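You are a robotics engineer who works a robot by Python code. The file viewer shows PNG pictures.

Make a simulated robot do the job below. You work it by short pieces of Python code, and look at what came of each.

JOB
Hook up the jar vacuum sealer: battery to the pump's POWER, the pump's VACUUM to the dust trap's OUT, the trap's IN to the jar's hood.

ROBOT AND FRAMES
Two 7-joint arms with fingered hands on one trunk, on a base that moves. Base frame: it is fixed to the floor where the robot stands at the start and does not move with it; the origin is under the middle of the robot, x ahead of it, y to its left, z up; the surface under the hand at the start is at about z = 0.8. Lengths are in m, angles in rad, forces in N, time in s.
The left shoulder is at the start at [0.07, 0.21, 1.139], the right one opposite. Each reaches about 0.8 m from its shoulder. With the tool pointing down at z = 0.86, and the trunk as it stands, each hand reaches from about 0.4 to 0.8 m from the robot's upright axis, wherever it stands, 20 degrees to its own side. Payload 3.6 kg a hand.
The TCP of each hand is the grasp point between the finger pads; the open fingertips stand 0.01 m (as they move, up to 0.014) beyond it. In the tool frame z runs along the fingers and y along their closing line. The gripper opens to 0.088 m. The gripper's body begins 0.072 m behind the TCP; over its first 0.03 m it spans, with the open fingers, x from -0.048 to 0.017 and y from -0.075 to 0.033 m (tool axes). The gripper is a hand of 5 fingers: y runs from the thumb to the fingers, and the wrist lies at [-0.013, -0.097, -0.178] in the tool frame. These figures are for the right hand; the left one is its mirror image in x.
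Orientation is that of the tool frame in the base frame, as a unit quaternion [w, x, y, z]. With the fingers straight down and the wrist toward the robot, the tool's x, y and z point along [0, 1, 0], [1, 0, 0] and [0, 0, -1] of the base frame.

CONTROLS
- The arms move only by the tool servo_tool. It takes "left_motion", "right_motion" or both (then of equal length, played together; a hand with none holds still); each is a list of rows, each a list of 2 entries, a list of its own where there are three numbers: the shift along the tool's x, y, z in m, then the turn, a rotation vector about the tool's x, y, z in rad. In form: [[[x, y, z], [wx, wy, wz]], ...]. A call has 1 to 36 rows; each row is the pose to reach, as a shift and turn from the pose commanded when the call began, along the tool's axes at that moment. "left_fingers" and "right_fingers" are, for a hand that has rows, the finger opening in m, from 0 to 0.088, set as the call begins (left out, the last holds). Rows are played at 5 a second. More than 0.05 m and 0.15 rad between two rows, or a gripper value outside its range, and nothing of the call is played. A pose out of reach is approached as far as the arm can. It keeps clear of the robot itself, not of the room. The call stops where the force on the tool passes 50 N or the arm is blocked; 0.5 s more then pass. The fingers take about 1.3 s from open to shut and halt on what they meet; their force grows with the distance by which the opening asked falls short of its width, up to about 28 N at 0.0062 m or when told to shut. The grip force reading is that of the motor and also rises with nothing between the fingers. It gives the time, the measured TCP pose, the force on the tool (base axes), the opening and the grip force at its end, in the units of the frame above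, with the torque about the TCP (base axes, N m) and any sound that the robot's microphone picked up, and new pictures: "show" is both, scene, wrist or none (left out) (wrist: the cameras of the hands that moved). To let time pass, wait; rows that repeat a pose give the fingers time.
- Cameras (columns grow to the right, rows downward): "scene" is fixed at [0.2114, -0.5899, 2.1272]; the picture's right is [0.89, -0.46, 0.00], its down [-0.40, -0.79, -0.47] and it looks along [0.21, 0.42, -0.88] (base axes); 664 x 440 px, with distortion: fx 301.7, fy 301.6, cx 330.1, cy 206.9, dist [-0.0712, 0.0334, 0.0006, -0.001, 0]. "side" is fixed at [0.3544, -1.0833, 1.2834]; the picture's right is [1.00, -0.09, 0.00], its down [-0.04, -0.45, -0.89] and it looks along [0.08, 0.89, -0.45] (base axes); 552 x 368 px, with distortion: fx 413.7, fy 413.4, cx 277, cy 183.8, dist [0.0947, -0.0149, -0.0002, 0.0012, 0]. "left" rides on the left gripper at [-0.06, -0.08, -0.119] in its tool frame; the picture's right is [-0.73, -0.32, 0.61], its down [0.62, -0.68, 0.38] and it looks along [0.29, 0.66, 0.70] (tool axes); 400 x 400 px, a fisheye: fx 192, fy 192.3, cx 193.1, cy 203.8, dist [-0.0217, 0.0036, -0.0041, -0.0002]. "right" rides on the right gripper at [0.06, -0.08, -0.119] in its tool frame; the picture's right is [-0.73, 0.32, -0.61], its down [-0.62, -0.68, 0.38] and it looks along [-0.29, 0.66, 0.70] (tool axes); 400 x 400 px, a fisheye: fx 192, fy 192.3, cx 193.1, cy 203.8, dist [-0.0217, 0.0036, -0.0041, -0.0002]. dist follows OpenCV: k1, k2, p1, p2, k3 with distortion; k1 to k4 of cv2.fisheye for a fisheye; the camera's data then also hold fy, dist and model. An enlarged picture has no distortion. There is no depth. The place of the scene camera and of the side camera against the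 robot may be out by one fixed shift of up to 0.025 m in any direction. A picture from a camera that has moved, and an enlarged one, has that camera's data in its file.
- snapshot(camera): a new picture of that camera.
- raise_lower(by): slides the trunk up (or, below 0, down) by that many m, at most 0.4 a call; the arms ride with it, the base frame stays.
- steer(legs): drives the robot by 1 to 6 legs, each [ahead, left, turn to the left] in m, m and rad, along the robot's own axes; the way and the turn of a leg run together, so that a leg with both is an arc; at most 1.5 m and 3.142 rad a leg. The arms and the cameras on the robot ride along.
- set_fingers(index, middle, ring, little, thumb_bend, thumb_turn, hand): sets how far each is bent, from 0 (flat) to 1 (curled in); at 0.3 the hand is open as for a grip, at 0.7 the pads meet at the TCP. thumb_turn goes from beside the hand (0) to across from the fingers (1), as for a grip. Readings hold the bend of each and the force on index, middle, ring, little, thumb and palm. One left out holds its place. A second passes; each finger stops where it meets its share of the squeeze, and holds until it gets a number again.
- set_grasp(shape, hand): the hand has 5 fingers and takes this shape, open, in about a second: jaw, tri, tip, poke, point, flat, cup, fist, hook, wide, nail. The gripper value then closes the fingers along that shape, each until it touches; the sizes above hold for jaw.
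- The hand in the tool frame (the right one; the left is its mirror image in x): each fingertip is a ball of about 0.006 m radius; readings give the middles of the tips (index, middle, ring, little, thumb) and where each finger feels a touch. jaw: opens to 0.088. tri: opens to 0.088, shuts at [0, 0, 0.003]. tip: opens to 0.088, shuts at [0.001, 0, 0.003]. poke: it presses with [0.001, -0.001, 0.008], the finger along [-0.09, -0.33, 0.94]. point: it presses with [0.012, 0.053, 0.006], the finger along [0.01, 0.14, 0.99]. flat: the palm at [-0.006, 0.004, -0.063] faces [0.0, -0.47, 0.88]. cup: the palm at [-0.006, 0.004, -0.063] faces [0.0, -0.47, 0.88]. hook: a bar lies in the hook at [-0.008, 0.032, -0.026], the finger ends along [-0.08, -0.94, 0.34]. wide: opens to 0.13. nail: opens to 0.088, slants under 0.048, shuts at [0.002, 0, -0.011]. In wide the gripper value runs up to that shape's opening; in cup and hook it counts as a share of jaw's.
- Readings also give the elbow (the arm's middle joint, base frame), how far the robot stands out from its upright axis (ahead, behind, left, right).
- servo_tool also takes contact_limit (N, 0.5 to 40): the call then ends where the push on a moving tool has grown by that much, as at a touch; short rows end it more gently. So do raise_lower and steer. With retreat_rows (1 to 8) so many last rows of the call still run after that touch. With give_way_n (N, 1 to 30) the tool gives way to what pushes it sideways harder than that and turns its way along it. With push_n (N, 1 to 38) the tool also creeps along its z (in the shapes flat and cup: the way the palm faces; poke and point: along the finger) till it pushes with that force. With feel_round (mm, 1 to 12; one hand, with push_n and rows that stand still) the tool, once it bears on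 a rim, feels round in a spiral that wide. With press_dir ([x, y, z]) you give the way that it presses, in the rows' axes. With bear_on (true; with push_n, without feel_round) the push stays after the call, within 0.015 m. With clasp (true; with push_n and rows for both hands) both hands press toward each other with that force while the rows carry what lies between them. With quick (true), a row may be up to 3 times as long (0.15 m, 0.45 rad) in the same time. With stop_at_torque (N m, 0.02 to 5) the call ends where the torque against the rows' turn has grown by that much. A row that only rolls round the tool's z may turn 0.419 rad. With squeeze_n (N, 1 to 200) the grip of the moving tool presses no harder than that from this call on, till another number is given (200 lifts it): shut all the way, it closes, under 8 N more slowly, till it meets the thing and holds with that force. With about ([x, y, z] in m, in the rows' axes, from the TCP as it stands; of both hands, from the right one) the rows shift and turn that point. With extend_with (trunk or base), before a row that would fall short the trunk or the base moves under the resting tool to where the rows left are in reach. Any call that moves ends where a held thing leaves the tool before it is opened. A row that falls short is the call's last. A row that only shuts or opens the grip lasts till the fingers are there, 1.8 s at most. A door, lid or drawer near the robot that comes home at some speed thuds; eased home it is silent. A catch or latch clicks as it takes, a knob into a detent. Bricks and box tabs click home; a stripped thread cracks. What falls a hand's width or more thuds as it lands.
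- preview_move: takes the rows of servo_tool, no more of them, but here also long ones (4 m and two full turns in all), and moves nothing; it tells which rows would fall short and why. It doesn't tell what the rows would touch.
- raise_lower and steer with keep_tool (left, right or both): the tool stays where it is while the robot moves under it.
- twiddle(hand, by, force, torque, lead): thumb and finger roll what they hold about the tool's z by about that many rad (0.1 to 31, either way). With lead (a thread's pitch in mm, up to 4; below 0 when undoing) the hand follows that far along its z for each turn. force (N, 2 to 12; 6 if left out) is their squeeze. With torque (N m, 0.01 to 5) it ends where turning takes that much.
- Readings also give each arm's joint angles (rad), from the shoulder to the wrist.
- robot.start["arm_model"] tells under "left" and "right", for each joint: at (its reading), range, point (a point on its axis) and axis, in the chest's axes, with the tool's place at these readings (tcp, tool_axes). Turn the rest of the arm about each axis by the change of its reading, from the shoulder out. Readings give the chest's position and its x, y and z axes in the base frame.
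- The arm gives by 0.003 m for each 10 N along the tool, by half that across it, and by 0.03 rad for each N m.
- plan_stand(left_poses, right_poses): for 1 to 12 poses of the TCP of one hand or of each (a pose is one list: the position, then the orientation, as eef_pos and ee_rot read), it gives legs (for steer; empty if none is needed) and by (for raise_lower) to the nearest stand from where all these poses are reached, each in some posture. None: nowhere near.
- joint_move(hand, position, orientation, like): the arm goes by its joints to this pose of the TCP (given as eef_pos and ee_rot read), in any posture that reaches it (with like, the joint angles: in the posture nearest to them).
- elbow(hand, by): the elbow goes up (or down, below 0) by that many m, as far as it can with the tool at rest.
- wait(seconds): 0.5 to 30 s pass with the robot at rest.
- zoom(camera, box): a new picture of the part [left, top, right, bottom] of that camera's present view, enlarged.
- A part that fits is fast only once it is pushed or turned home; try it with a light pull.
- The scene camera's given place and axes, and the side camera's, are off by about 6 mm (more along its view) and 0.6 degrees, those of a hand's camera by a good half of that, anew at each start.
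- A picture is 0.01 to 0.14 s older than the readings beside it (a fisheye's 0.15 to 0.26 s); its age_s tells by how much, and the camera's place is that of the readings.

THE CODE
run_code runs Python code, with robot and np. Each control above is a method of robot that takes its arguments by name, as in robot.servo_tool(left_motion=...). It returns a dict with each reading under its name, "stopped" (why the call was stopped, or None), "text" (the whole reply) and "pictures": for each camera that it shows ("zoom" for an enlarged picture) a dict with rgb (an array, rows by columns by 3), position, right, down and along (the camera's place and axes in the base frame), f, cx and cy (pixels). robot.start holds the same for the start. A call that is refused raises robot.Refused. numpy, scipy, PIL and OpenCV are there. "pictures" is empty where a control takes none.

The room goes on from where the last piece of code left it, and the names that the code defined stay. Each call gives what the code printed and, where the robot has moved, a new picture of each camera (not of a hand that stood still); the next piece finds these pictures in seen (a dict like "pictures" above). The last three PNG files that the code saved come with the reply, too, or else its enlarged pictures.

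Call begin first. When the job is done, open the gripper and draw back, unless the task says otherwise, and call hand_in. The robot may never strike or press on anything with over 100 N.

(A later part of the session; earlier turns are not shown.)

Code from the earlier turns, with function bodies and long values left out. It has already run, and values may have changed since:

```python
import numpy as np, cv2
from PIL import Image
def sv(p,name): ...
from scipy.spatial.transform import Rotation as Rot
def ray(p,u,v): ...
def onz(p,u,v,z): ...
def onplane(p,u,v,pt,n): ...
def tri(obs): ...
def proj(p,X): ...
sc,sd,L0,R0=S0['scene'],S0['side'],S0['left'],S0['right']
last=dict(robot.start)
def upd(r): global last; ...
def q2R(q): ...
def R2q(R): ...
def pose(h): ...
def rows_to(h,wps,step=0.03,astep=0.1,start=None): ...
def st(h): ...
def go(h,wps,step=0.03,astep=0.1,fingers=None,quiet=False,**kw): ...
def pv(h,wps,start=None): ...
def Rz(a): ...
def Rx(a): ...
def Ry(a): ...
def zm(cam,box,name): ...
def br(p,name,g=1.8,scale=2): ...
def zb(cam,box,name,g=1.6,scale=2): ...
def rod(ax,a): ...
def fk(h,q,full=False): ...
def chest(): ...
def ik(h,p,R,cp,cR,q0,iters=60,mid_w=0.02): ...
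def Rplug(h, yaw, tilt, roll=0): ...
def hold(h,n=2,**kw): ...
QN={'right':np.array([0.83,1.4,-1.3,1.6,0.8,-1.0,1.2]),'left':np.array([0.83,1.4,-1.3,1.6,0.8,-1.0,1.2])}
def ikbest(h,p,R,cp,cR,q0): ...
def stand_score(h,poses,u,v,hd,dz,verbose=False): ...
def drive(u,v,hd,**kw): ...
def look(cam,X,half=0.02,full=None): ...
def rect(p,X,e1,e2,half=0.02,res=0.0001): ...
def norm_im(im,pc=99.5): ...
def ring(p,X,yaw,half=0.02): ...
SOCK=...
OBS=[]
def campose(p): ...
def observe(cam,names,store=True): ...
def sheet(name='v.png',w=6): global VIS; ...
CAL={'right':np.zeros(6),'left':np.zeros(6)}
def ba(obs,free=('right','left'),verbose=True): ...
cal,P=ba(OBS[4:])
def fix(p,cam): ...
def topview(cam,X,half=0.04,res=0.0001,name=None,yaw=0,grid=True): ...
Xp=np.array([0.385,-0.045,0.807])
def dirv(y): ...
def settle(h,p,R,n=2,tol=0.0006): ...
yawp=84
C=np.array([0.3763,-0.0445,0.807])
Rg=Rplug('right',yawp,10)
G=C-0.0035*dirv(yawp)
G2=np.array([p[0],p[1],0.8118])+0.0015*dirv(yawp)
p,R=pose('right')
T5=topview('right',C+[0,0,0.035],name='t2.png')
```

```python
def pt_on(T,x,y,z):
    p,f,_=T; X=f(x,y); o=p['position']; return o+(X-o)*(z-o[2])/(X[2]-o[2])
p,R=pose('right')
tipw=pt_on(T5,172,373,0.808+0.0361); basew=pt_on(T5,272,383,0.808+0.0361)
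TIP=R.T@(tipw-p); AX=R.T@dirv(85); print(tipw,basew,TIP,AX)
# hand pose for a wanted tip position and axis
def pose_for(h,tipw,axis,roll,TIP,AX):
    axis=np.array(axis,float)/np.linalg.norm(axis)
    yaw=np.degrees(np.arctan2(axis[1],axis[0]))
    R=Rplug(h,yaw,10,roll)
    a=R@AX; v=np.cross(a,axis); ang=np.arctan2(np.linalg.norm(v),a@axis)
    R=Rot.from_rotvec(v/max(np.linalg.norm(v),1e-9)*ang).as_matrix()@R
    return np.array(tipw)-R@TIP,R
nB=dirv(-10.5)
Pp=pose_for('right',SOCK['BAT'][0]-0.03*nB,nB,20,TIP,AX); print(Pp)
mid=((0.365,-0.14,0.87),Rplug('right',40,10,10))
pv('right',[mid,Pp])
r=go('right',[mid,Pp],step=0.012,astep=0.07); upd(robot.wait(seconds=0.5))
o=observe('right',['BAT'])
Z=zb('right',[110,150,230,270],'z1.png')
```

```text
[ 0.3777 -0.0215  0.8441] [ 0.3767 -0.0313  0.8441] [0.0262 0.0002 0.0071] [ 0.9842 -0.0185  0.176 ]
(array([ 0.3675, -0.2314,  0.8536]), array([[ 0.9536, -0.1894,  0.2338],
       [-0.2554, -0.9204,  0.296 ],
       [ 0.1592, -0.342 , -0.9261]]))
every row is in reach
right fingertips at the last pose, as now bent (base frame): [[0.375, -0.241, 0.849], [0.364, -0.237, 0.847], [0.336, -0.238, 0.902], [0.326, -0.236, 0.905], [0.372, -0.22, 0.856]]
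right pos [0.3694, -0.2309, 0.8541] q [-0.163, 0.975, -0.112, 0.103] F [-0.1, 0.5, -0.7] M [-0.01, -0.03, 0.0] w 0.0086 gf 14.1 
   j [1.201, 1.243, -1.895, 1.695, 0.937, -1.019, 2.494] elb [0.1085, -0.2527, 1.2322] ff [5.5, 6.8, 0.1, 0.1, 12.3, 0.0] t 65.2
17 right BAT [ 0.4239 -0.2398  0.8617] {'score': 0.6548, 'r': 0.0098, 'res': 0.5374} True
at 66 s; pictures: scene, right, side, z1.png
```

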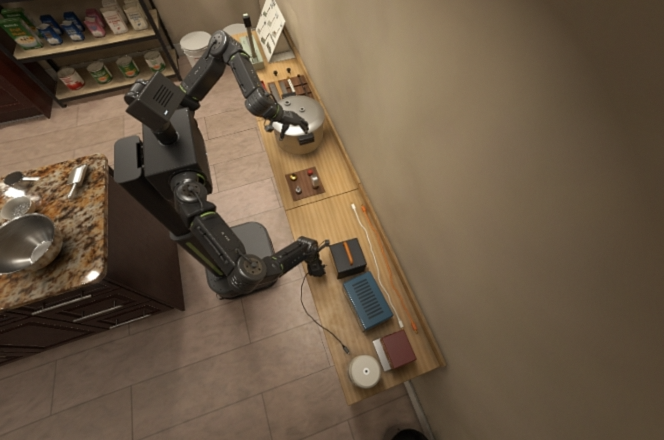

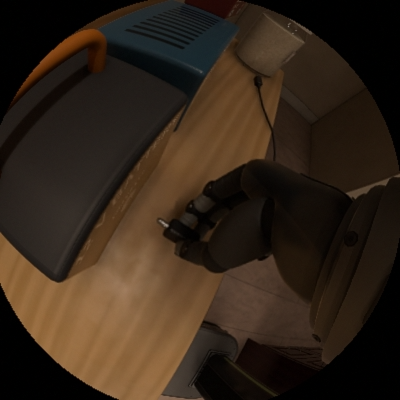

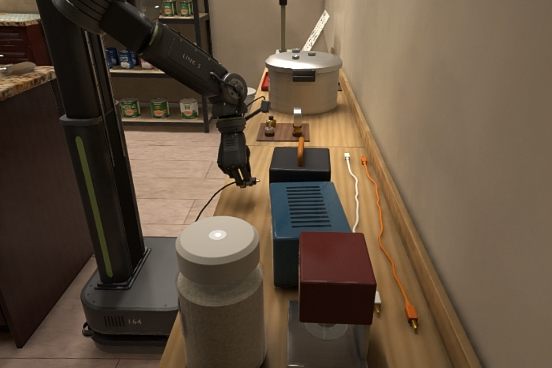

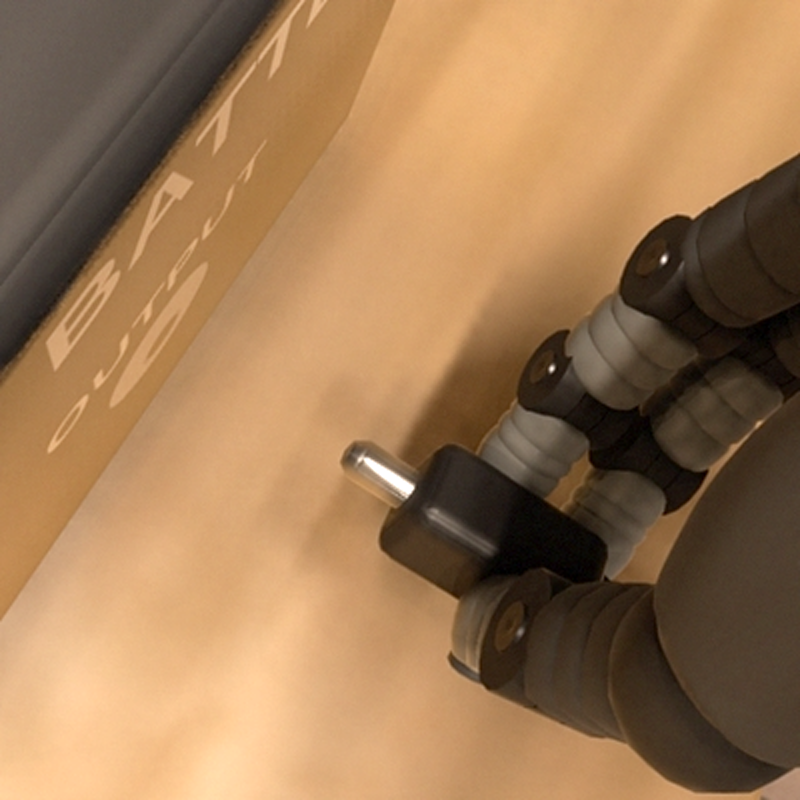

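```python
OBS=OBS[4:17]
CAMT={}
for h,p in(('left',L0),('right',R0)):
    pp=np.array(robot.start[h+'_eef_pos']); RR=q2R(robot.start[h+'_ee_rot']); o,Rc=campose(p)
    CAMT[h]=(RR.T@(o-pp),RR.T@Rc)
print(CAMT)
HP=np.array([[0,0,0.01],[-0.036,0.03,-0.016],[0.02,0.035,-0.02],[0,-0.045,-0.02],[-0.048,0.033,-0.072],[0.02,0.033,-0.072],[-0.048,-0.075,-0.1],[0.02,-0.075,-0.1],[0.075,-0.09,-0.125],[-0.013,-0.097,-0.178],[-0.013,-0.14,-0.178],[-0.05,-0.097,-0.178],[0.03,-0.097,-0.178],[-0.013,-0.06,-0.2]])
def handpts(h,p,R): return np.array(p)+(HP*([-1,1,1] if h=='left' else [1,1,1]))@R.T
def view_pose(h,c,X,px,roll):
    ct,Rct=CAMT[h]
    xd=np.array([(px[0]-193.1)/192,(px[1]-203.8)/192]); t=np.linalg.norm(xd); dc=np.r_[xd/t*np.sin(t),np.cos(t)]
    dt=Rct@dc; dw=np.array(X)-c; dw/=np.linalg.norm(dw)
    def fr(d,up):
        e=np.cross(up,d); e/=np.linalg.norm(e); return np.array([d,e,np.cross(d,e)]).T
    R=Rot.from_rotvec(dw*np.radians(roll)).as_matrix()@fr(dw,np.array([0,0,1.]))@fr(dt,np.array([0,0.6,-0.8])).T
    return np.array(c)-R@ct,R
cp,cR=chest(); print(cp)
out=[]
X=np.array([0.41,-0.24,0.85])
for c in [(0.33,0.0,0.92),(0.33,0.03,0.96),(0.28,0.02,0.92),(0.36,0.05,0.98)]:
  for px in [(290,220),(270,140),(270,300)]:
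    for roll in range(-90,91,30):
        p,R=view_pose('left',np.array(c),X,px,roll); hp=handpts('left',p,R)
        if hp[:,2].min()<0.84: continue
        q,mg,pts=ikbest('left',p,R,cp,cR,QN['left'])
        out.append((mg,c,px,roll,p.round(3),hp[:,2].min().round(3),q.round(2),pts[3].round(2),pts[5].round(2)))
out.sort(key=lambda x:-x[0])
for o_ in out[:12]: print(o_)
```

```text
{'left': (array([-0.0599, -0.0823, -0.1201]), array([[-0.7271,  0.623 ,  0.2883],
       [-0.3216, -0.6803,  0.6587],
       [ 0.6065,  0.3862,  0.6949]])), 'right': (array([ 0.0612, -0.0802, -0.1205]), array([[-0.725 , -0.6243, -0.2907],
       [ 0.3217, -0.6802,  0.6586],
       [-0.609 ,  0.384 ,  0.694 ]]))}
[-0.0013  0.2546  1.2846]
(np.float64(0.38735599826788386), (0.36, 0.05, 0.98), (290, 220), -60, array([ 0.438, -0.047,  0.884]), np.float64(0.872), array([ 0.76, -0.01, -1.54,  1.07, -0.76, -0.2 ,  2.61]), array([0.3 , 0.39, 1.06]), array([0.39, 0.14, 0.95]))
(np.float64(0.38329408314030516), (0.36, 0.05, 0.98), (270, 140), -30, array([ 0.439, -0.027,  0.868]), np.float64(0.859), array([ 0.9 , -0.02, -1.57,  1.1 ,  0.69, -0.36,  0.8 ]), array([0.33, 0.39, 1.1 ]), array([0.41, 0.12, 1.  ]))
(np.float64(0.36997867199894013), (0.36, 0.05, 0.98), (270, 140), 0, array([ 0.467, -0.039,  0.906]), np.float64(0.896), array([ 0.96, -0.03, -1.57,  1.16,  0.37, -0.38,  0.64]), array([0.34, 0.38, 1.11]), array([0.41, 0.11, 1.03]))
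(np.float64(0.35725555887534766), (0.36, 0.05, 0.98), (290, 220), 0, array([ 0.45 , -0.076,  0.952]), np.float64(0.935), array([ 0.93, -0.04, -1.57,  1.08,  0.92,  0.12,  0.06]), array([0.33, 0.38, 1.1 ]), array([0.42, 0.12, 1.01]))
(np.float64(0.3557600451432586), (0.36, 0.05, 0.98), (270, 140), 30, array([ 0.47 , -0.058,  0.95 ]), np.float64(0.942), array([ 0.98, -0.05, -1.57,  1.25,  0.09, -0.41,  0.43]), array([0.34, 0.38, 1.11]), array([0.39, 0.1 , 1.06]))
(np.float64(0.35256842256659243), (0.36, 0.05, 0.98), (290, 220), -30, array([ 0.454, -0.06 ,  0.917]), np.float64(0.905), array([ 0.72, -0.05, -1.31,  1.04, -0.34,  0.01,  1.52]), array([0.29, 0.38, 1.06]), array([0.41, 0.13, 0.98]))
(np.float64(0.343711066786344), (0.33, 0.03, 0.96), (270, 140), -30, array([ 0.419, -0.041,  0.852]), np.float64(0.843), array([ 0.83, -0.06, -1.59,  1.11,  0.19, -0.4 ,  1.31]), array([0.31, 0.38, 1.08]), array([0.37, 0.11, 0.98]))
(np.float64(0.3430924839634032), (0.36, 0.05, 0.98), (290, 220), 30, array([ 0.428, -0.092,  0.979]), np.float64(0.965), array([ 0.93, -0.06, -1.5 ,  1.15, -0.59,  0.11,  1.04]), array([0.33, 0.38, 1.1 ]), array([0.41, 0.1 , 1.04]))
(np.float64(0.3408423274571888), (0.36, 0.05, 0.98), (270, 140), 60, array([ 0.45 , -0.079,  0.988]), np.float64(0.968), array([ 0.97, -0.06, -1.57,  1.34, -0.14, -0.42,  0.11]), array([0.34, 0.37, 1.11]), array([0.36, 0.09, 1.07]))
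(np.float64(0.33351357022055833), (0.33, 0.03, 0.96), (270, 140), 0, array([ 0.447, -0.049,  0.89 ]), np.float64(0.881), array([ 0.87, -0.07, -1.57,  1.18, -0.03, -0.48,  1.01]), array([0.32, 0.37, 1.09]), array([0.37, 0.1 , 1.01]))
(np.float64(0.3315106478710539), (0.36, 0.05, 0.98), (270, 140), 90, array([ 0.411, -0.096,  1.011]), np.float64(0.967), array([ 0.9 , -0.07, -1.57,  1.41, -0.28, -0.38, -0.33]), array([0.32, 0.37, 1.1 ]), array([0.33, 0.08, 1.06]))
(np.float64(0.32555368424175346), (0.36, 0.05, 0.98), (290, 220), 60, array([ 0.394, -0.103,  0.992]), np.float64(0.968), array([ 1.08, -0.08, -1.69,  1.25, -0.63,  0.06,  0.77]), array([0.35, 0.37, 1.14]), array([0.38, 0.09, 1.06]))
at 66 s; pictures: none, as the robot has not moved
```

```python
pl,Rl=view_pose('left',np.array((0.33,0.03,0.97)),X,(275,150),10); print(pl,Rl)
wps=[((0.46,0.02,1.12),None),(pl+[0,0,0.06],Rl),(pl,Rl)]
pv('left',wps)
r=go('left',wps,step=0.025,astep=0.08); print([l for l in r['text'].split('\n') if 'reach' in l]); upd(robot.wait(seconds=0.5)); st('right')
o=observe('left',['BAT','POW']); VIS=[]
pz=look('left',(0.405,-0.238,0.852),0.035); br(pz,'z1.png',1.3)
ps=look('side',(0.385,-0.238,0.852),0.04); br(ps,'z2.png',1.3)
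```

```text
[ 0.45   -0.0571  0.9172] [[ 0.8877  0.2884  0.3589]
 [ 0.4172 -0.8335 -0.3621]
 [ 0.1948  0.4712 -0.8602]]
every row is in reach
left fingertips at the last pose, as now bent (base frame): [[0.46, -0.1, 0.939], [0.473, -0.095, 0.942], [0.484, -0.088, 0.947], [0.489, -0.075, 0.962], [0.435, -0.015, 0.894]]
left pos [0.4497, -0.0552, 0.9201] q [0.218, 0.947, 0.185, 0.146] F [-0.5, -0.4, -0.3] M [0.0, 0.02, 0.02] w 0.0877 gf 0.1 
   j [0.922, -0.051, -1.613, 1.255, -0.099, -0.503, 0.974] elb [0.3278, 0.3759, 1.1015] ff [0.0, 0.0, 0.1, 0.0, 0.0, 0.0] t 72.2
[]
right pos [0.3694, -0.2311, 0.8539] q [-0.162, 0.975, -0.112, 0.102] F [0.0, 0.1, 0.4] M [0.01, -0.02, 0.01] w 0.01 gf 13.9 
   j [1.189, 1.237, -1.887, 1.689, 0.93, -1.019, 2.498] elb [0.1119, -0.2567, 1.232] ff [6.4, 6.0, 0.0, 0.1, 12.3, 0.0] t 72.7
13 left BAT [ 0.424  -0.2393  0.8554] {'score': 0.8179, 'r': 0.0106, 'res': 0.2906} True
14 left POW [ 0.4068 -0.3855  0.8486] {'score': 0.2654, 'r': 0.0095, 'res': 6.2492} False
at 73 s; pictures: scene, left, side, z1.png, z2.png
```

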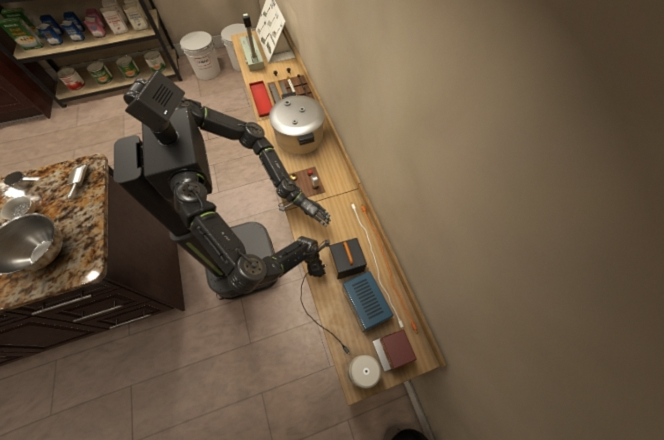

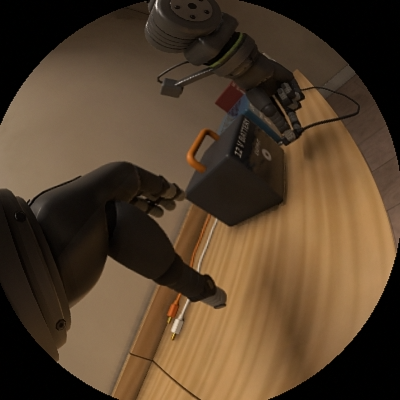

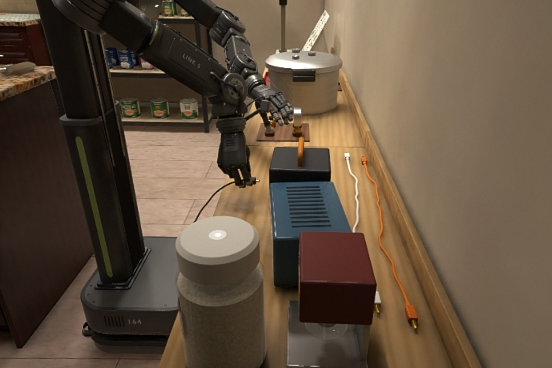

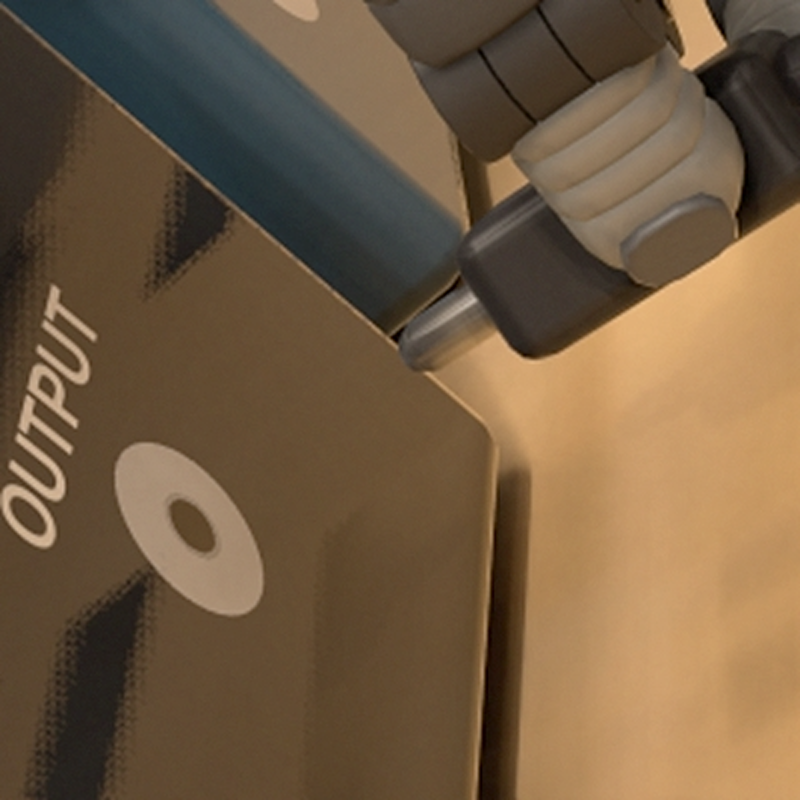

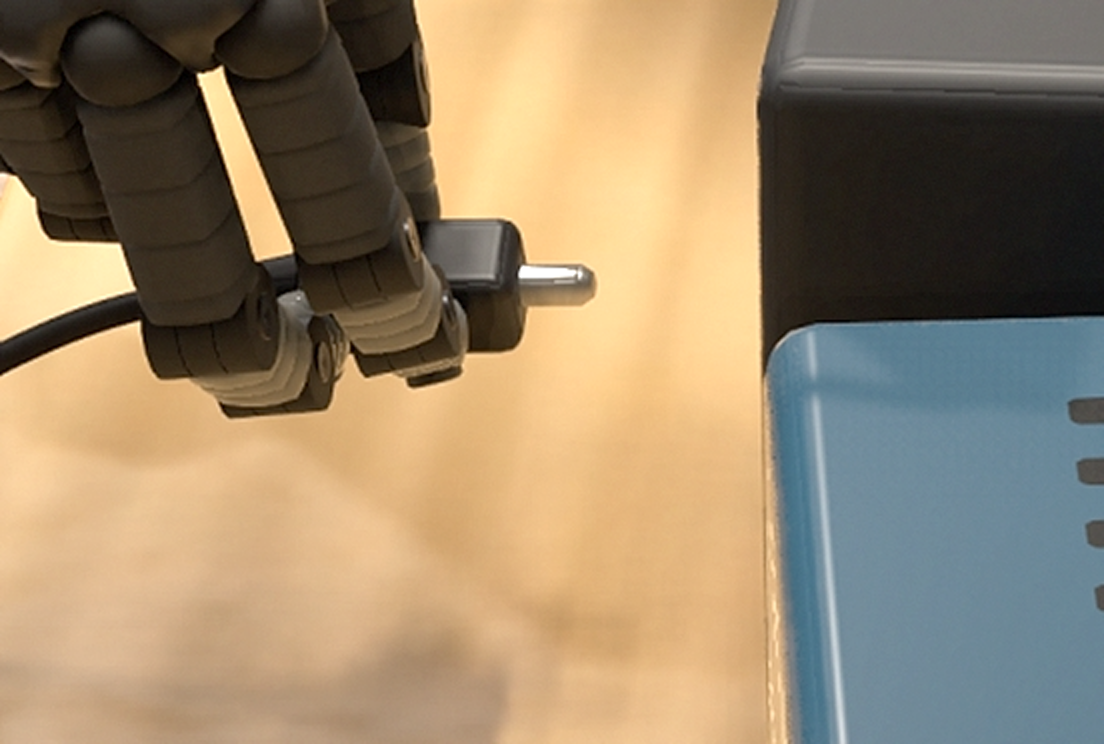

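```python
def axview(cam,S,n,back=0.02,half=0.035,res=0.0001,hh=0.018,full=None):
    # picture on the plane holding the socket axis, facing the camera; socket at right, axis horizontal
    S=np.array(S); Xc=S-back*n
    p=fix(look(cam,Xc,half,full),cam); o=p['position']
    w=Xc-o; w-=n*(w@n); w/=np.linalg.norm(w); e2=np.cross(w,n)
    im,f=rect(p,Xc,n,e2,half,res); im=norm_im(im,99).copy(); N=im.shape[0]; c=(N-1)/2
    k=int(hh/res); im=im[int(c)-k:int(c)+k].copy()
    for x in range(0,N,20): cv2.line(im,(x,k),(x+6,k),(0,255,0),1)
    xs=int(round(c+back/res)); 
    for y in range(0,2*k,20): cv2.line(im,(xs,y),(xs,y+6),(0,255,0),1)
    cv2.putText(im,cam,(5,20),0,0.7,(255,255,0),2)
    return dict(im=im,e2=e2,w=w,o=o,xs=xs,k=k,res=res,S=S,n=n,p=p)
def dual(S,n,cams=('right','left'),name='d.png',**kw):
    V=[axview(c,S,n,**kw) for c in cams]
    Image.fromarray(np.vstack([v['im'] for v in V])).save(name)
    for v in V: print('e2',v['e2'],'socket px',v['xs'],v['k'])
    return V
def pt3(V,pts):
    # pts: pixel (x,y) in the stacked picture for each view
    A=np.zeros((3,3)); b=np.zeros(3); off=0; rs=[]
    for v,(x,y) in zip(V,pts):
        X=v['S']+(x-v['xs'])*v['res']*v['n']+(y-off-v['k'])*v['res']*v['e2']; off+=2*v['k']
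        d=X-v['o']; d/=np.linalg.norm(d); M=np.eye(3)-np.outer(d,d); A+=M; b+=M@v['o']
    return np.linalg.solve(A,b)
for n,uv in dict(BL=(81,152),).items(): pass
V=dual(SOCK['BAT'][0],nB)
# battery face direction from its top edge
pr=fix(seen['right'] if 'right' in seen else robot.snapshot(camera='right')['pictures']['right'],'right')
Tb=topview('right',np.array([0.43,-0.24,0.92]),half=0.08,res=0.0002,name='t1.png')
Tl=topview('left',np.array([0.45,-0.24,0.801]),half=0.1,res=0.00025,name='t2.png')
```

```text
e2 [-0.1782 -0.9617  0.2082] socket px 550 179
e2 [-0.0802 -0.4325  0.898 ] socket px 550 179
at 73 s; pictures: d.png, t1.png, t2.png
```

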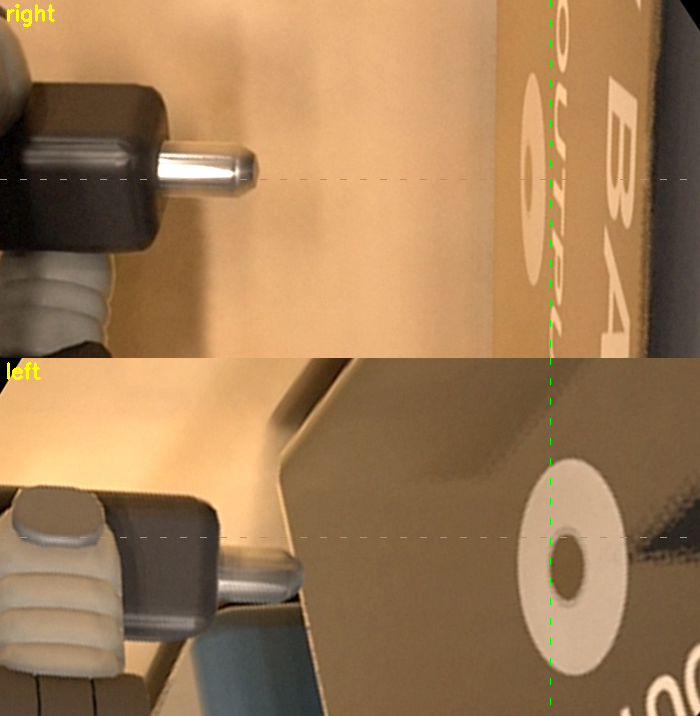

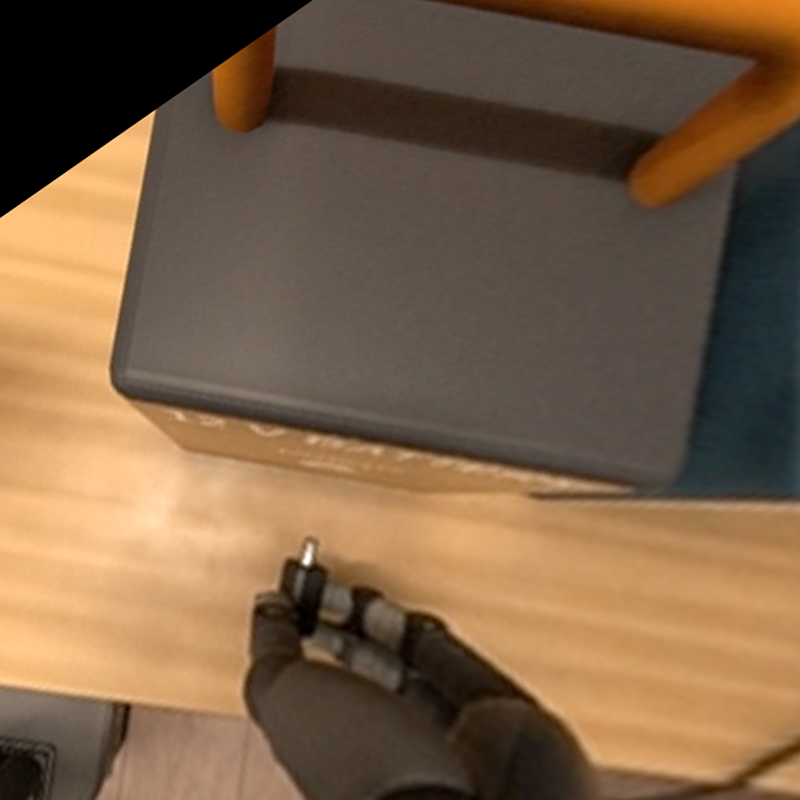

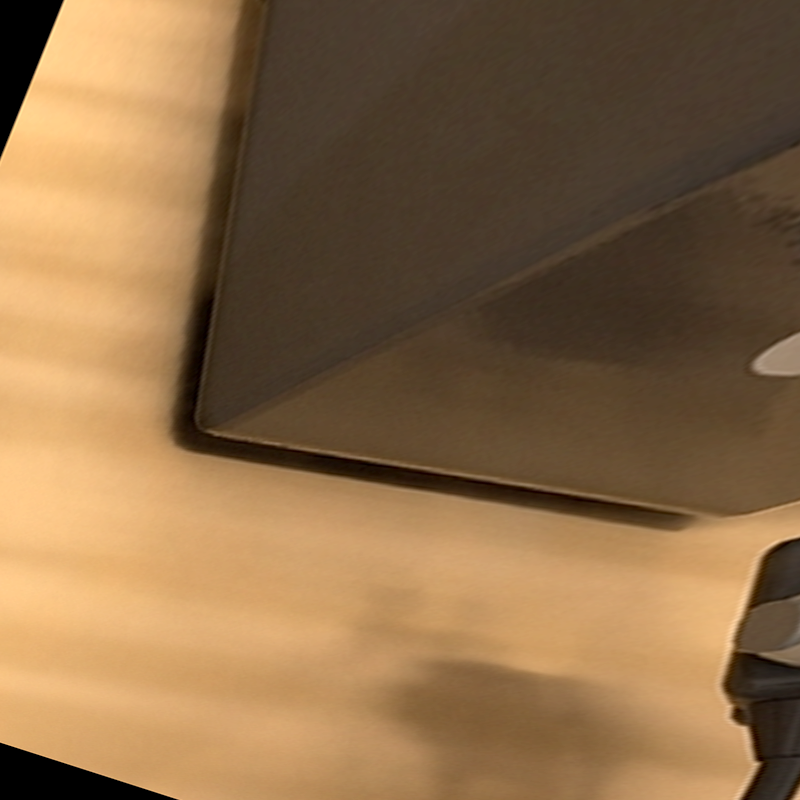

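```python
def solve_off(V,d):
    n=V[0]['n']; return np.linalg.solve(np.array([V[0]['e2'],V[1]['e2'],n]),np.array([d[0],d[1],0.]))
def align(h,V,tips,socks,slopes,gap,n_new=None,TIP=None,**kw):
    # tips/socks: pixel positions per view; slopes: dy/dx of the plug in each view; move the tip to gap before the socket
    n=V[0]['n']; n2=n if n_new is None else n_new
    T=pt3(V,tips); S=pt3(V,socks); a=n+solve_off(V,slopes); a/=np.linalg.norm(a)
    p,R=pose(h); v=np.cross(a,n2); dR=Rot.from_rotvec(v).as_matrix()
    tipT=R.T@(T-p) if TIP is None else TIP
    R2_=dR@R; d=S-gap*n2-T
    p2=p+R@tipT+d-R2_@tipT
    print('tip',T,'sock',S,'along',(S-T)@n2,'shift',d,'turn deg',np.degrees(v),'tipT',R.T@(T-p))
    go(h,(p2,R2_),step=0.006,astep=0.03,**kw); upd(robot.wait(seconds=0.5))
    return p2,R2_
nB=dirv(-9.8)
align('right',V,[(258,171),(302,577)],[(532,179),(571,567)],(0.012,0.028),0.005,nB,TIP)
V=dual(SOCK['BAT'][0],nB)
```

```text
tip [ 0.3966 -0.234   0.8571] sock [ 0.4227 -0.2398  0.8555] along 0.026738321863261545 shift [ 0.0212 -0.005  -0.0016] turn deg [0.2739 1.5858 1.0598] tipT [ 0.0272 -0.0034  0.0025]
right pos [0.3897, -0.2359, 0.8515] q [-0.165, 0.977, -0.105, 0.087] F [0.3, 0.3, -0.7] M [0.02, 0.01, 0.0] w 0.01 gf 14.2 
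   j [1.199, 1.176, -1.868, 1.587, 1.005, -1.028, 2.398] elb [0.1282, -0.2469, 1.2294] ff [6.4, 6.0, 0.0, 0.0, 12.3, 0.1] t 73.9
e2 [-0.1666 -0.9647  0.2039] socket px 550 179
e2 [-0.0744 -0.4309  0.8993] socket px 550 179
at 74 s; pictures: scene, right, side, d.png
```

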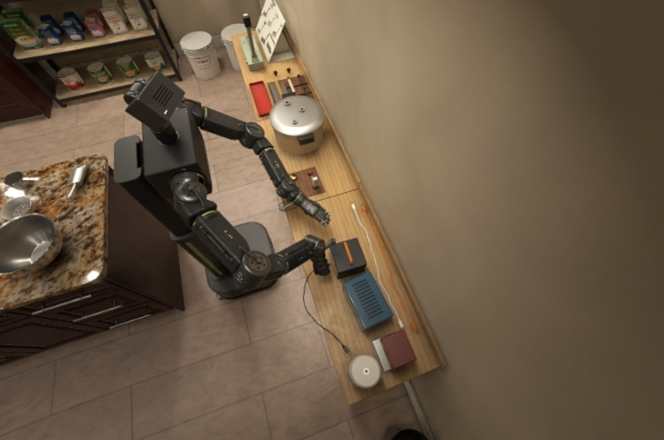

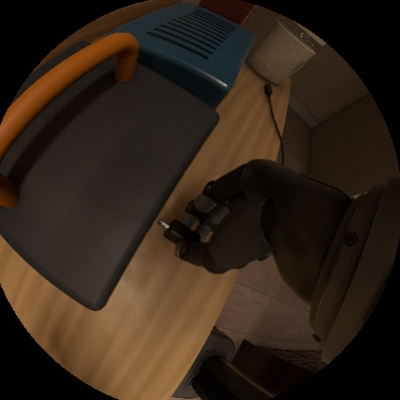

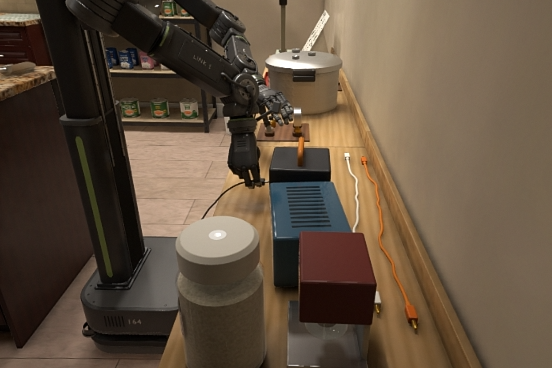

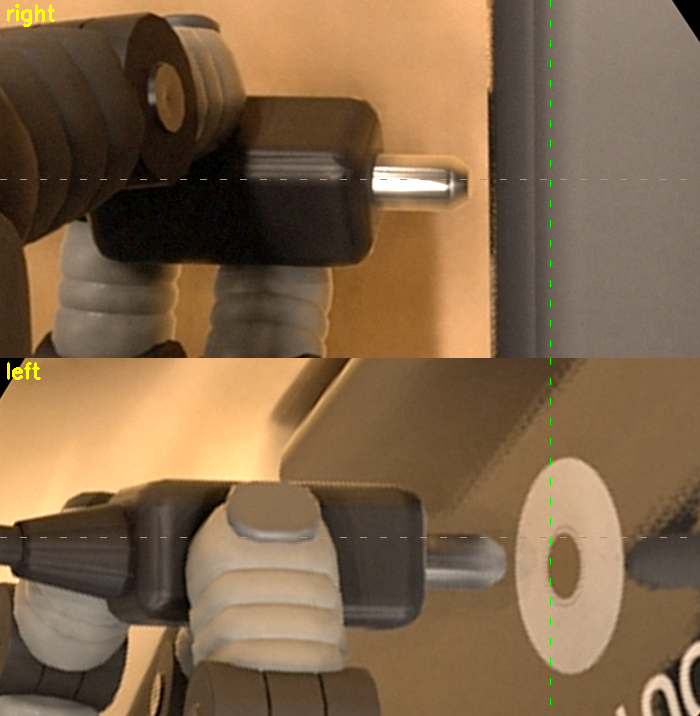

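```python
align('right',V,[(467,183),(505,563)],[(530,179),(568,566)],(0.012,0.022),0.003,nB,TIP)
def push(h,n,d,lim,step=0.001,**kw):
    p,R=pose(h)
    r=go(h,(p+d*np.array(n),R),step=step,contact_limit=lim,quiet=True,**kw)
    p2,_=pose(h); print('moved',round(float((p2-p)@n),4),'F',last[h+'_force'],'Fn',round(float(np.array(last[h+'_force'])@n),1),'M',last[h+'_moment'],'gf',last[h+'_gripper_force'],[l for l in r['text'].split('\n') if 'sound' in l or 'click' in l or 'heard' in l])
    return r
r=push('right',nB,0.015,5)
V=dual(SOCK['BAT'][0],nB)
```

```text
tip [ 0.4169 -0.2394  0.855 ] sock [ 0.4229 -0.24    0.8555] along 0.006054124629013851 shift [ 0.0031 -0.0001  0.0004] turn deg [0.2007 1.1621 0.4566] tipT [ 0.0274 -0.0029  0.0012]
right pos [0.3928, -0.2353, 0.8527] q [-0.168, 0.977, -0.107, 0.079] F [0.5, -0.2, 0.5] M [0.0, 0.04, -0.01] w 0.0085 gf 14.2 
   j [1.203, 1.164, -1.862, 1.564, 1.038, -1.038, 2.367] elb [0.1324, -0.2468, 1.2281] ff [6.1, 5.9, 0.1, 0.0, 12.0, 0.1] t 75.1
STOPPED stopped in row 11 (right hand): the force on the tool changed by as much as was asked; the commanded pose now lies on the row's line, as far along as the tool got
moved 0.0072 F [-1.7, -0.8, 0.1] Fn -1.5 M [-0.01, 0.0, -0.04] gf 19.9 []
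e2 [-0.1668 -0.9654  0.2005] socket px 550 179
e2 [-0.0745 -0.4312  0.8992] socket px 550 179
at 78 s; pictures: scene, right, side, d.png
```

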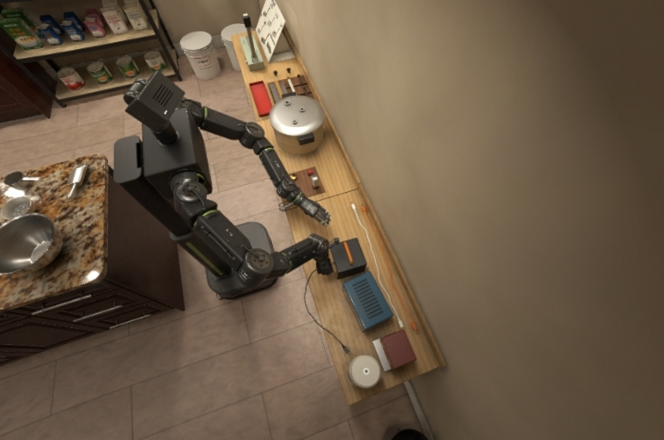

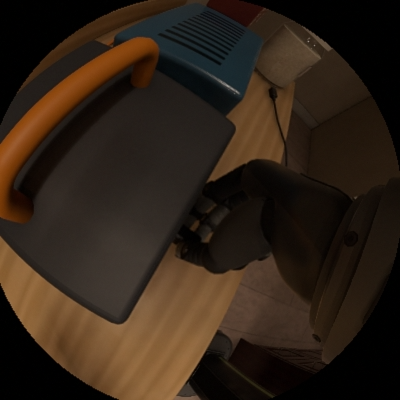

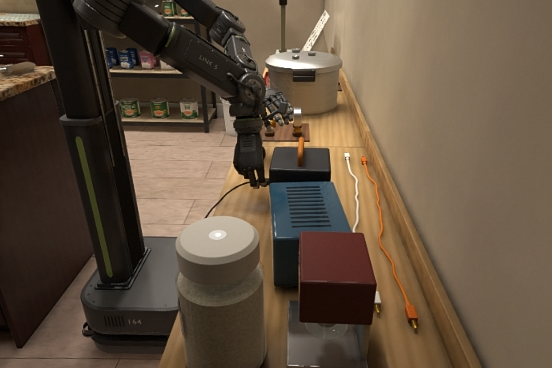

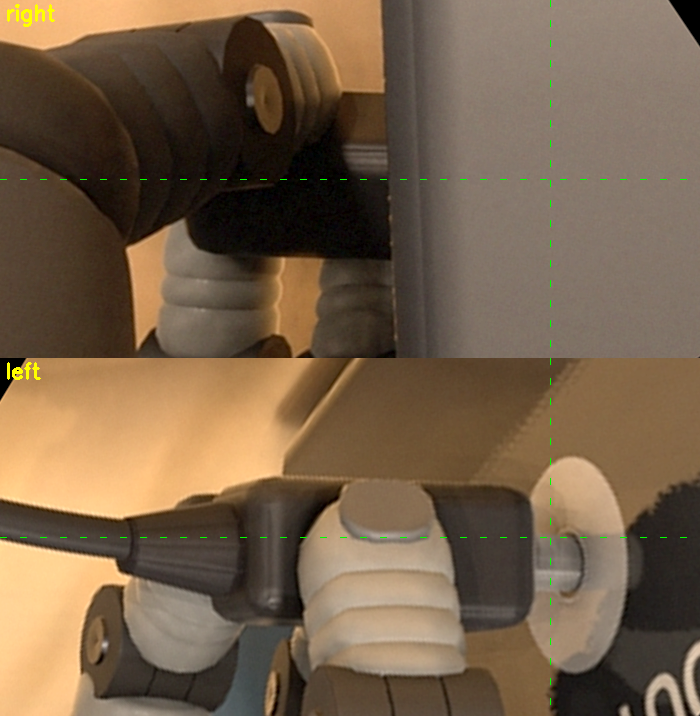

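```python
r=push('right',nB,0.012,14,squeeze_n=26)
print(r['text'][-600:])
V=dual(SOCK['BAT'][0],nB)
```

```text
moved 0.0063 F [-11.5, 0.5, 0.4] Fn -11.4 M [0.04, 0.1, -0.02] gf 26.1 ['heard: snap']
15, -0.0046, -0.0585], [-0.0012, -0.0108, 0.002]]
right_touch: [[0.0084, 0.0054, 0.0018], [-0.008, 0.0066, 0.0056], -, -, [-0.001, -0.008, 0.0013]]
right_joint angles: [1.201, 1.115, -1.847, 1.482, 1.075, -1.044, 2.313]
right_elbow: [0.1462, -0.2392, 1.2217]
right joints allow a turn about the tool's z of: [1.047, -2.793]
trunk travel left (down, up): [-0.824, 0.116]
robot x, y, heading: [-0.0016, 0.2573, -0.136]
stands out: [0.542, 0.267, 0.267, 0.541]
chest position: [-0.0041, 0.2542, 1.2882]
chest axes: [[0.9907, -0.1363, -0.0004], [0.1363, 0.9907, 0.002], [0.0002, -0.002, 1.0]]
heard: snap
e2 [-0.1669 -0.9665  0.1952] socket px 550 179
e2 [-0.0749 -0.4333  0.8981] socket px 550 179
at 81 s; pictures: scene, right, side, d.png
```

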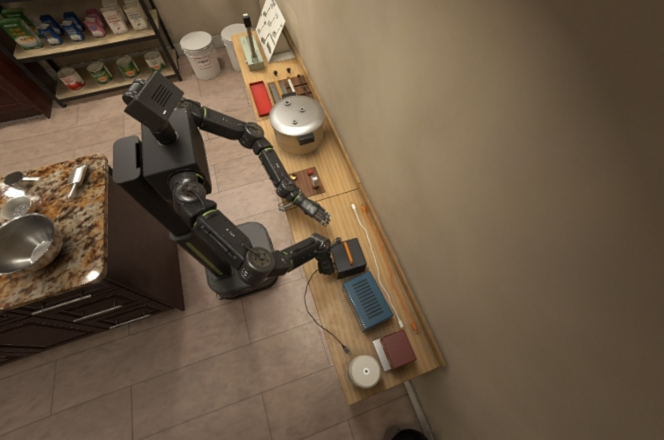

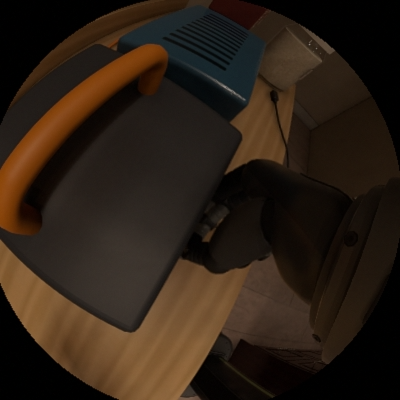

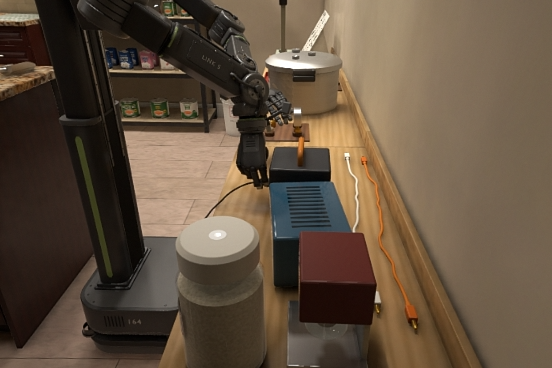

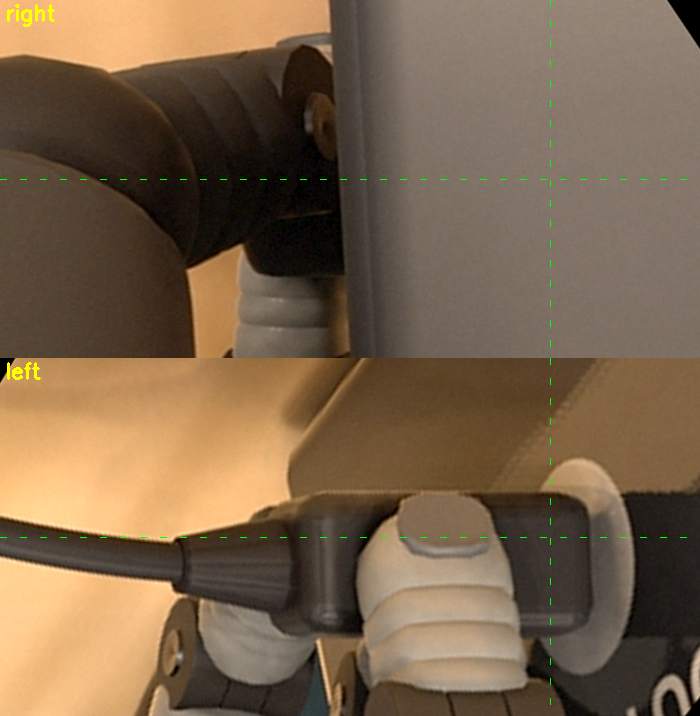

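```python
def rel(h,d,**kw):
    # shift from the commanded pose, world vector
    p,R=pose(h); n=max(1,int(np.ceil(np.linalg.norm(d)/kw.pop('step',0.001))))
    rows=[[(R.T@np.array(d)*i/n).tolist(),[0,0,0]] for i in range(1,n+1)]+[[(R.T@np.array(d)).tolist(),[0,0,0]]]*kw.pop('rest',2)
    a={h+'_motion':rows}
    if 'fingers' in kw: a[h+'_fingers']=kw.pop('fingers')
    r=upd(robot.servo_tool(**a,**kw)); p2,_=pose(h)
    print('rel moved',(p2-p).round(4),'F',last[h+'_force'],r['stopped'],[l for l in r['text'].split('\n') if 'heard' in l])
    return r
for i in range(8):
    rel('right',-0.001*nB)
    if np.array(last['right_force'])@nB>1.5: break
V=dual(SOCK['BAT'][0],nB,cams=('left',),name='d1.png')
```

```text
rel moved [ 0.0014  0.0011 -0.0006] F [-10.7, 0.9, 1.4] None []
rel moved [-0.0003  0.      0.0003] F [-7.9, 0.7, 0.8] None []
rel moved [-0.0002 -0.0002  0.0001] F [-7.4, 2.6, 1.7] None []
rel moved [-0.0007  0.0005  0.0002] F [-3.3, 1.8, 0.2] None []
rel moved [-0.0002  0.0002  0.0001] F [-2.3, 0.3, 0.7] None []
rel moved [0.0003 0.0007 0.0007] F [0.4, -0.8, 0.7] None []
rel moved [-0.0003  0.      0.    ] F [1.7, 0.8, 0.3] None []
e2 [-0.0745 -0.4312  0.8992] socket px 550 179
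at 86 s; pictures: scene, side, d1.png
```

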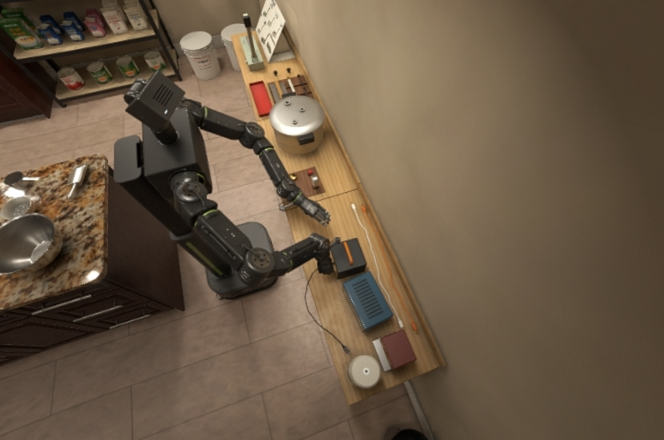

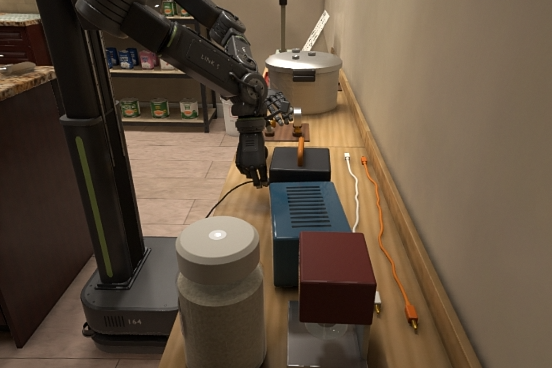

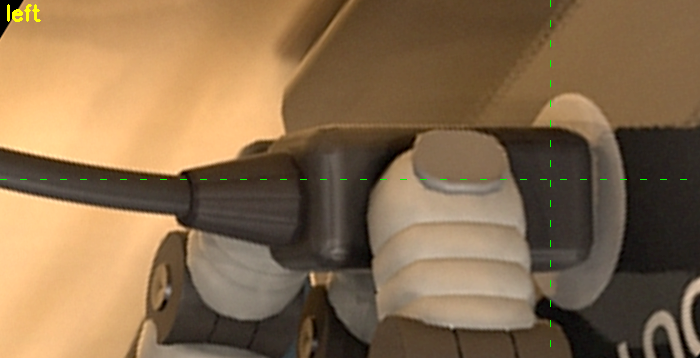

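```python
rel('right',0.002*nB)
hold('right',5,fingers=0.035)
p,R=pose('right')
go('right',[(p-0.015*R[:,2]-0.003*nB,R),(p-0.03*R[:,2]-0.012*nB,R)],step=0.008); upd(robot.wait(seconds=0.5))
V=dual(SOCK['BAT'][0],nB)
```

```text
rel moved [ 0.0004 -0.0002 -0.0005] F [-2.7, 1.0, 1.4] None []
right pos [0.3896, -0.2456, 0.8805] q [-0.167, 0.978, -0.102, 0.077] F [-0.4, -0.5, 0.2] M [-0.02, 0.02, 0.0] w 0.0346 gf 0.2 
   j [1.236, 1.227, -1.82, 1.618, 1.056, -1.098, 2.311] elb [0.1173, -0.2537, 1.2404] ff [0.0, 0.0, 0.0, 0.0, 0.1, 0.0] t 90.7
e2 [-0.1691 -0.9787  0.1164] socket px 550 179
e2 [-0.0746 -0.4317  0.899 ] socket px 550 179
at 91 s; pictures: scene, right, side, d.png
```

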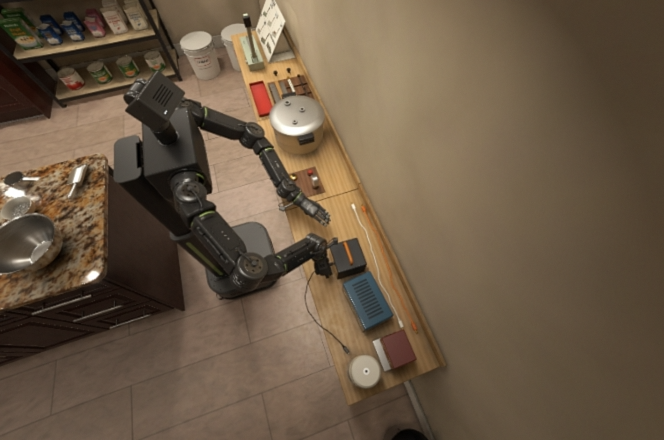

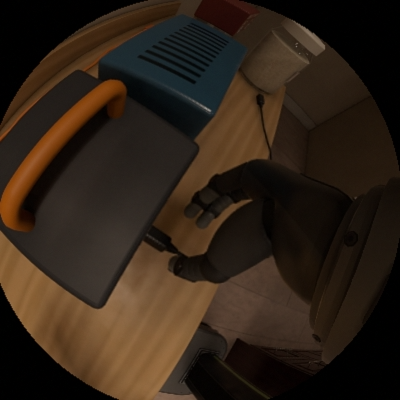

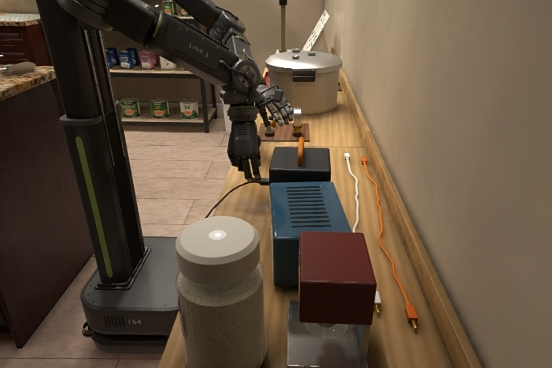

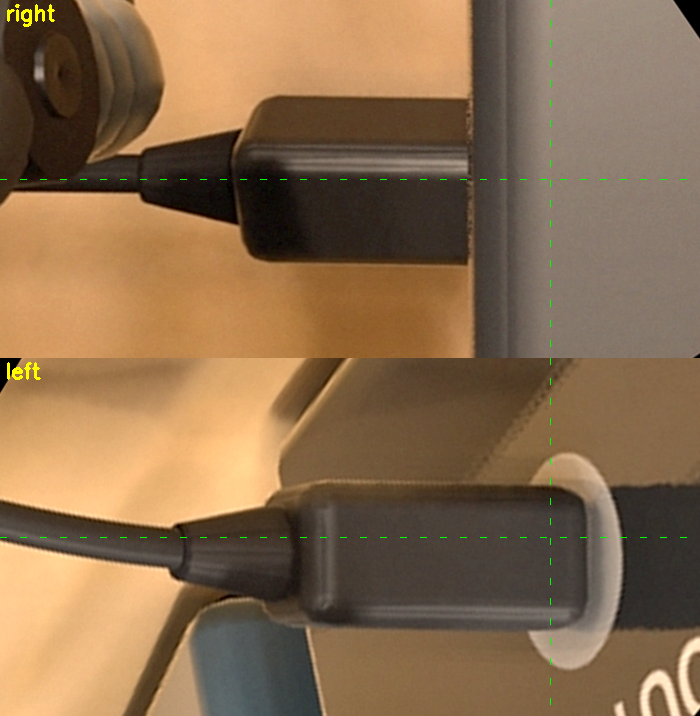

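```python
p,R=pose('right')
go('right',(p-0.017*nB+[0,0,0.008],R),step=0.008); upd(robot.wait(seconds=0.5))
V=dual(SOCK['BAT'][0],nB,cams=('right',),back=0.012,half=0.025,res=0.00006)
print(V[0]['o'],(V[0]['o']-SOCK['BAT'][0])@nB)
Tp=topview('right',np.array([0.33,-0.58,0.808]),half=0.08,res=0.0002,name='t1.png')
```

```text
right pos [0.374, -0.2426, 0.8893] q [-0.166, 0.978, -0.104, 0.078] F [-0.7, -0.5, 0.3] M [0.01, 0.01, -0.01] w 0.0346 gf 0.0 
   j [1.237, 1.285, -1.817, 1.698, 1.033, -1.115, 2.332] elb [0.1028, -0.2579, 1.2441] ff [0.0, 0.1, 0.0, 0.0, 0.2, 0.0] t 92.2
e2 [-0.1691 -0.9791  0.113 ] socket px 616 299
[ 0.4219 -0.2205  1.0321] -0.00517424925964077
at 93 s; pictures: scene, right, side, d.png, t1.png
```

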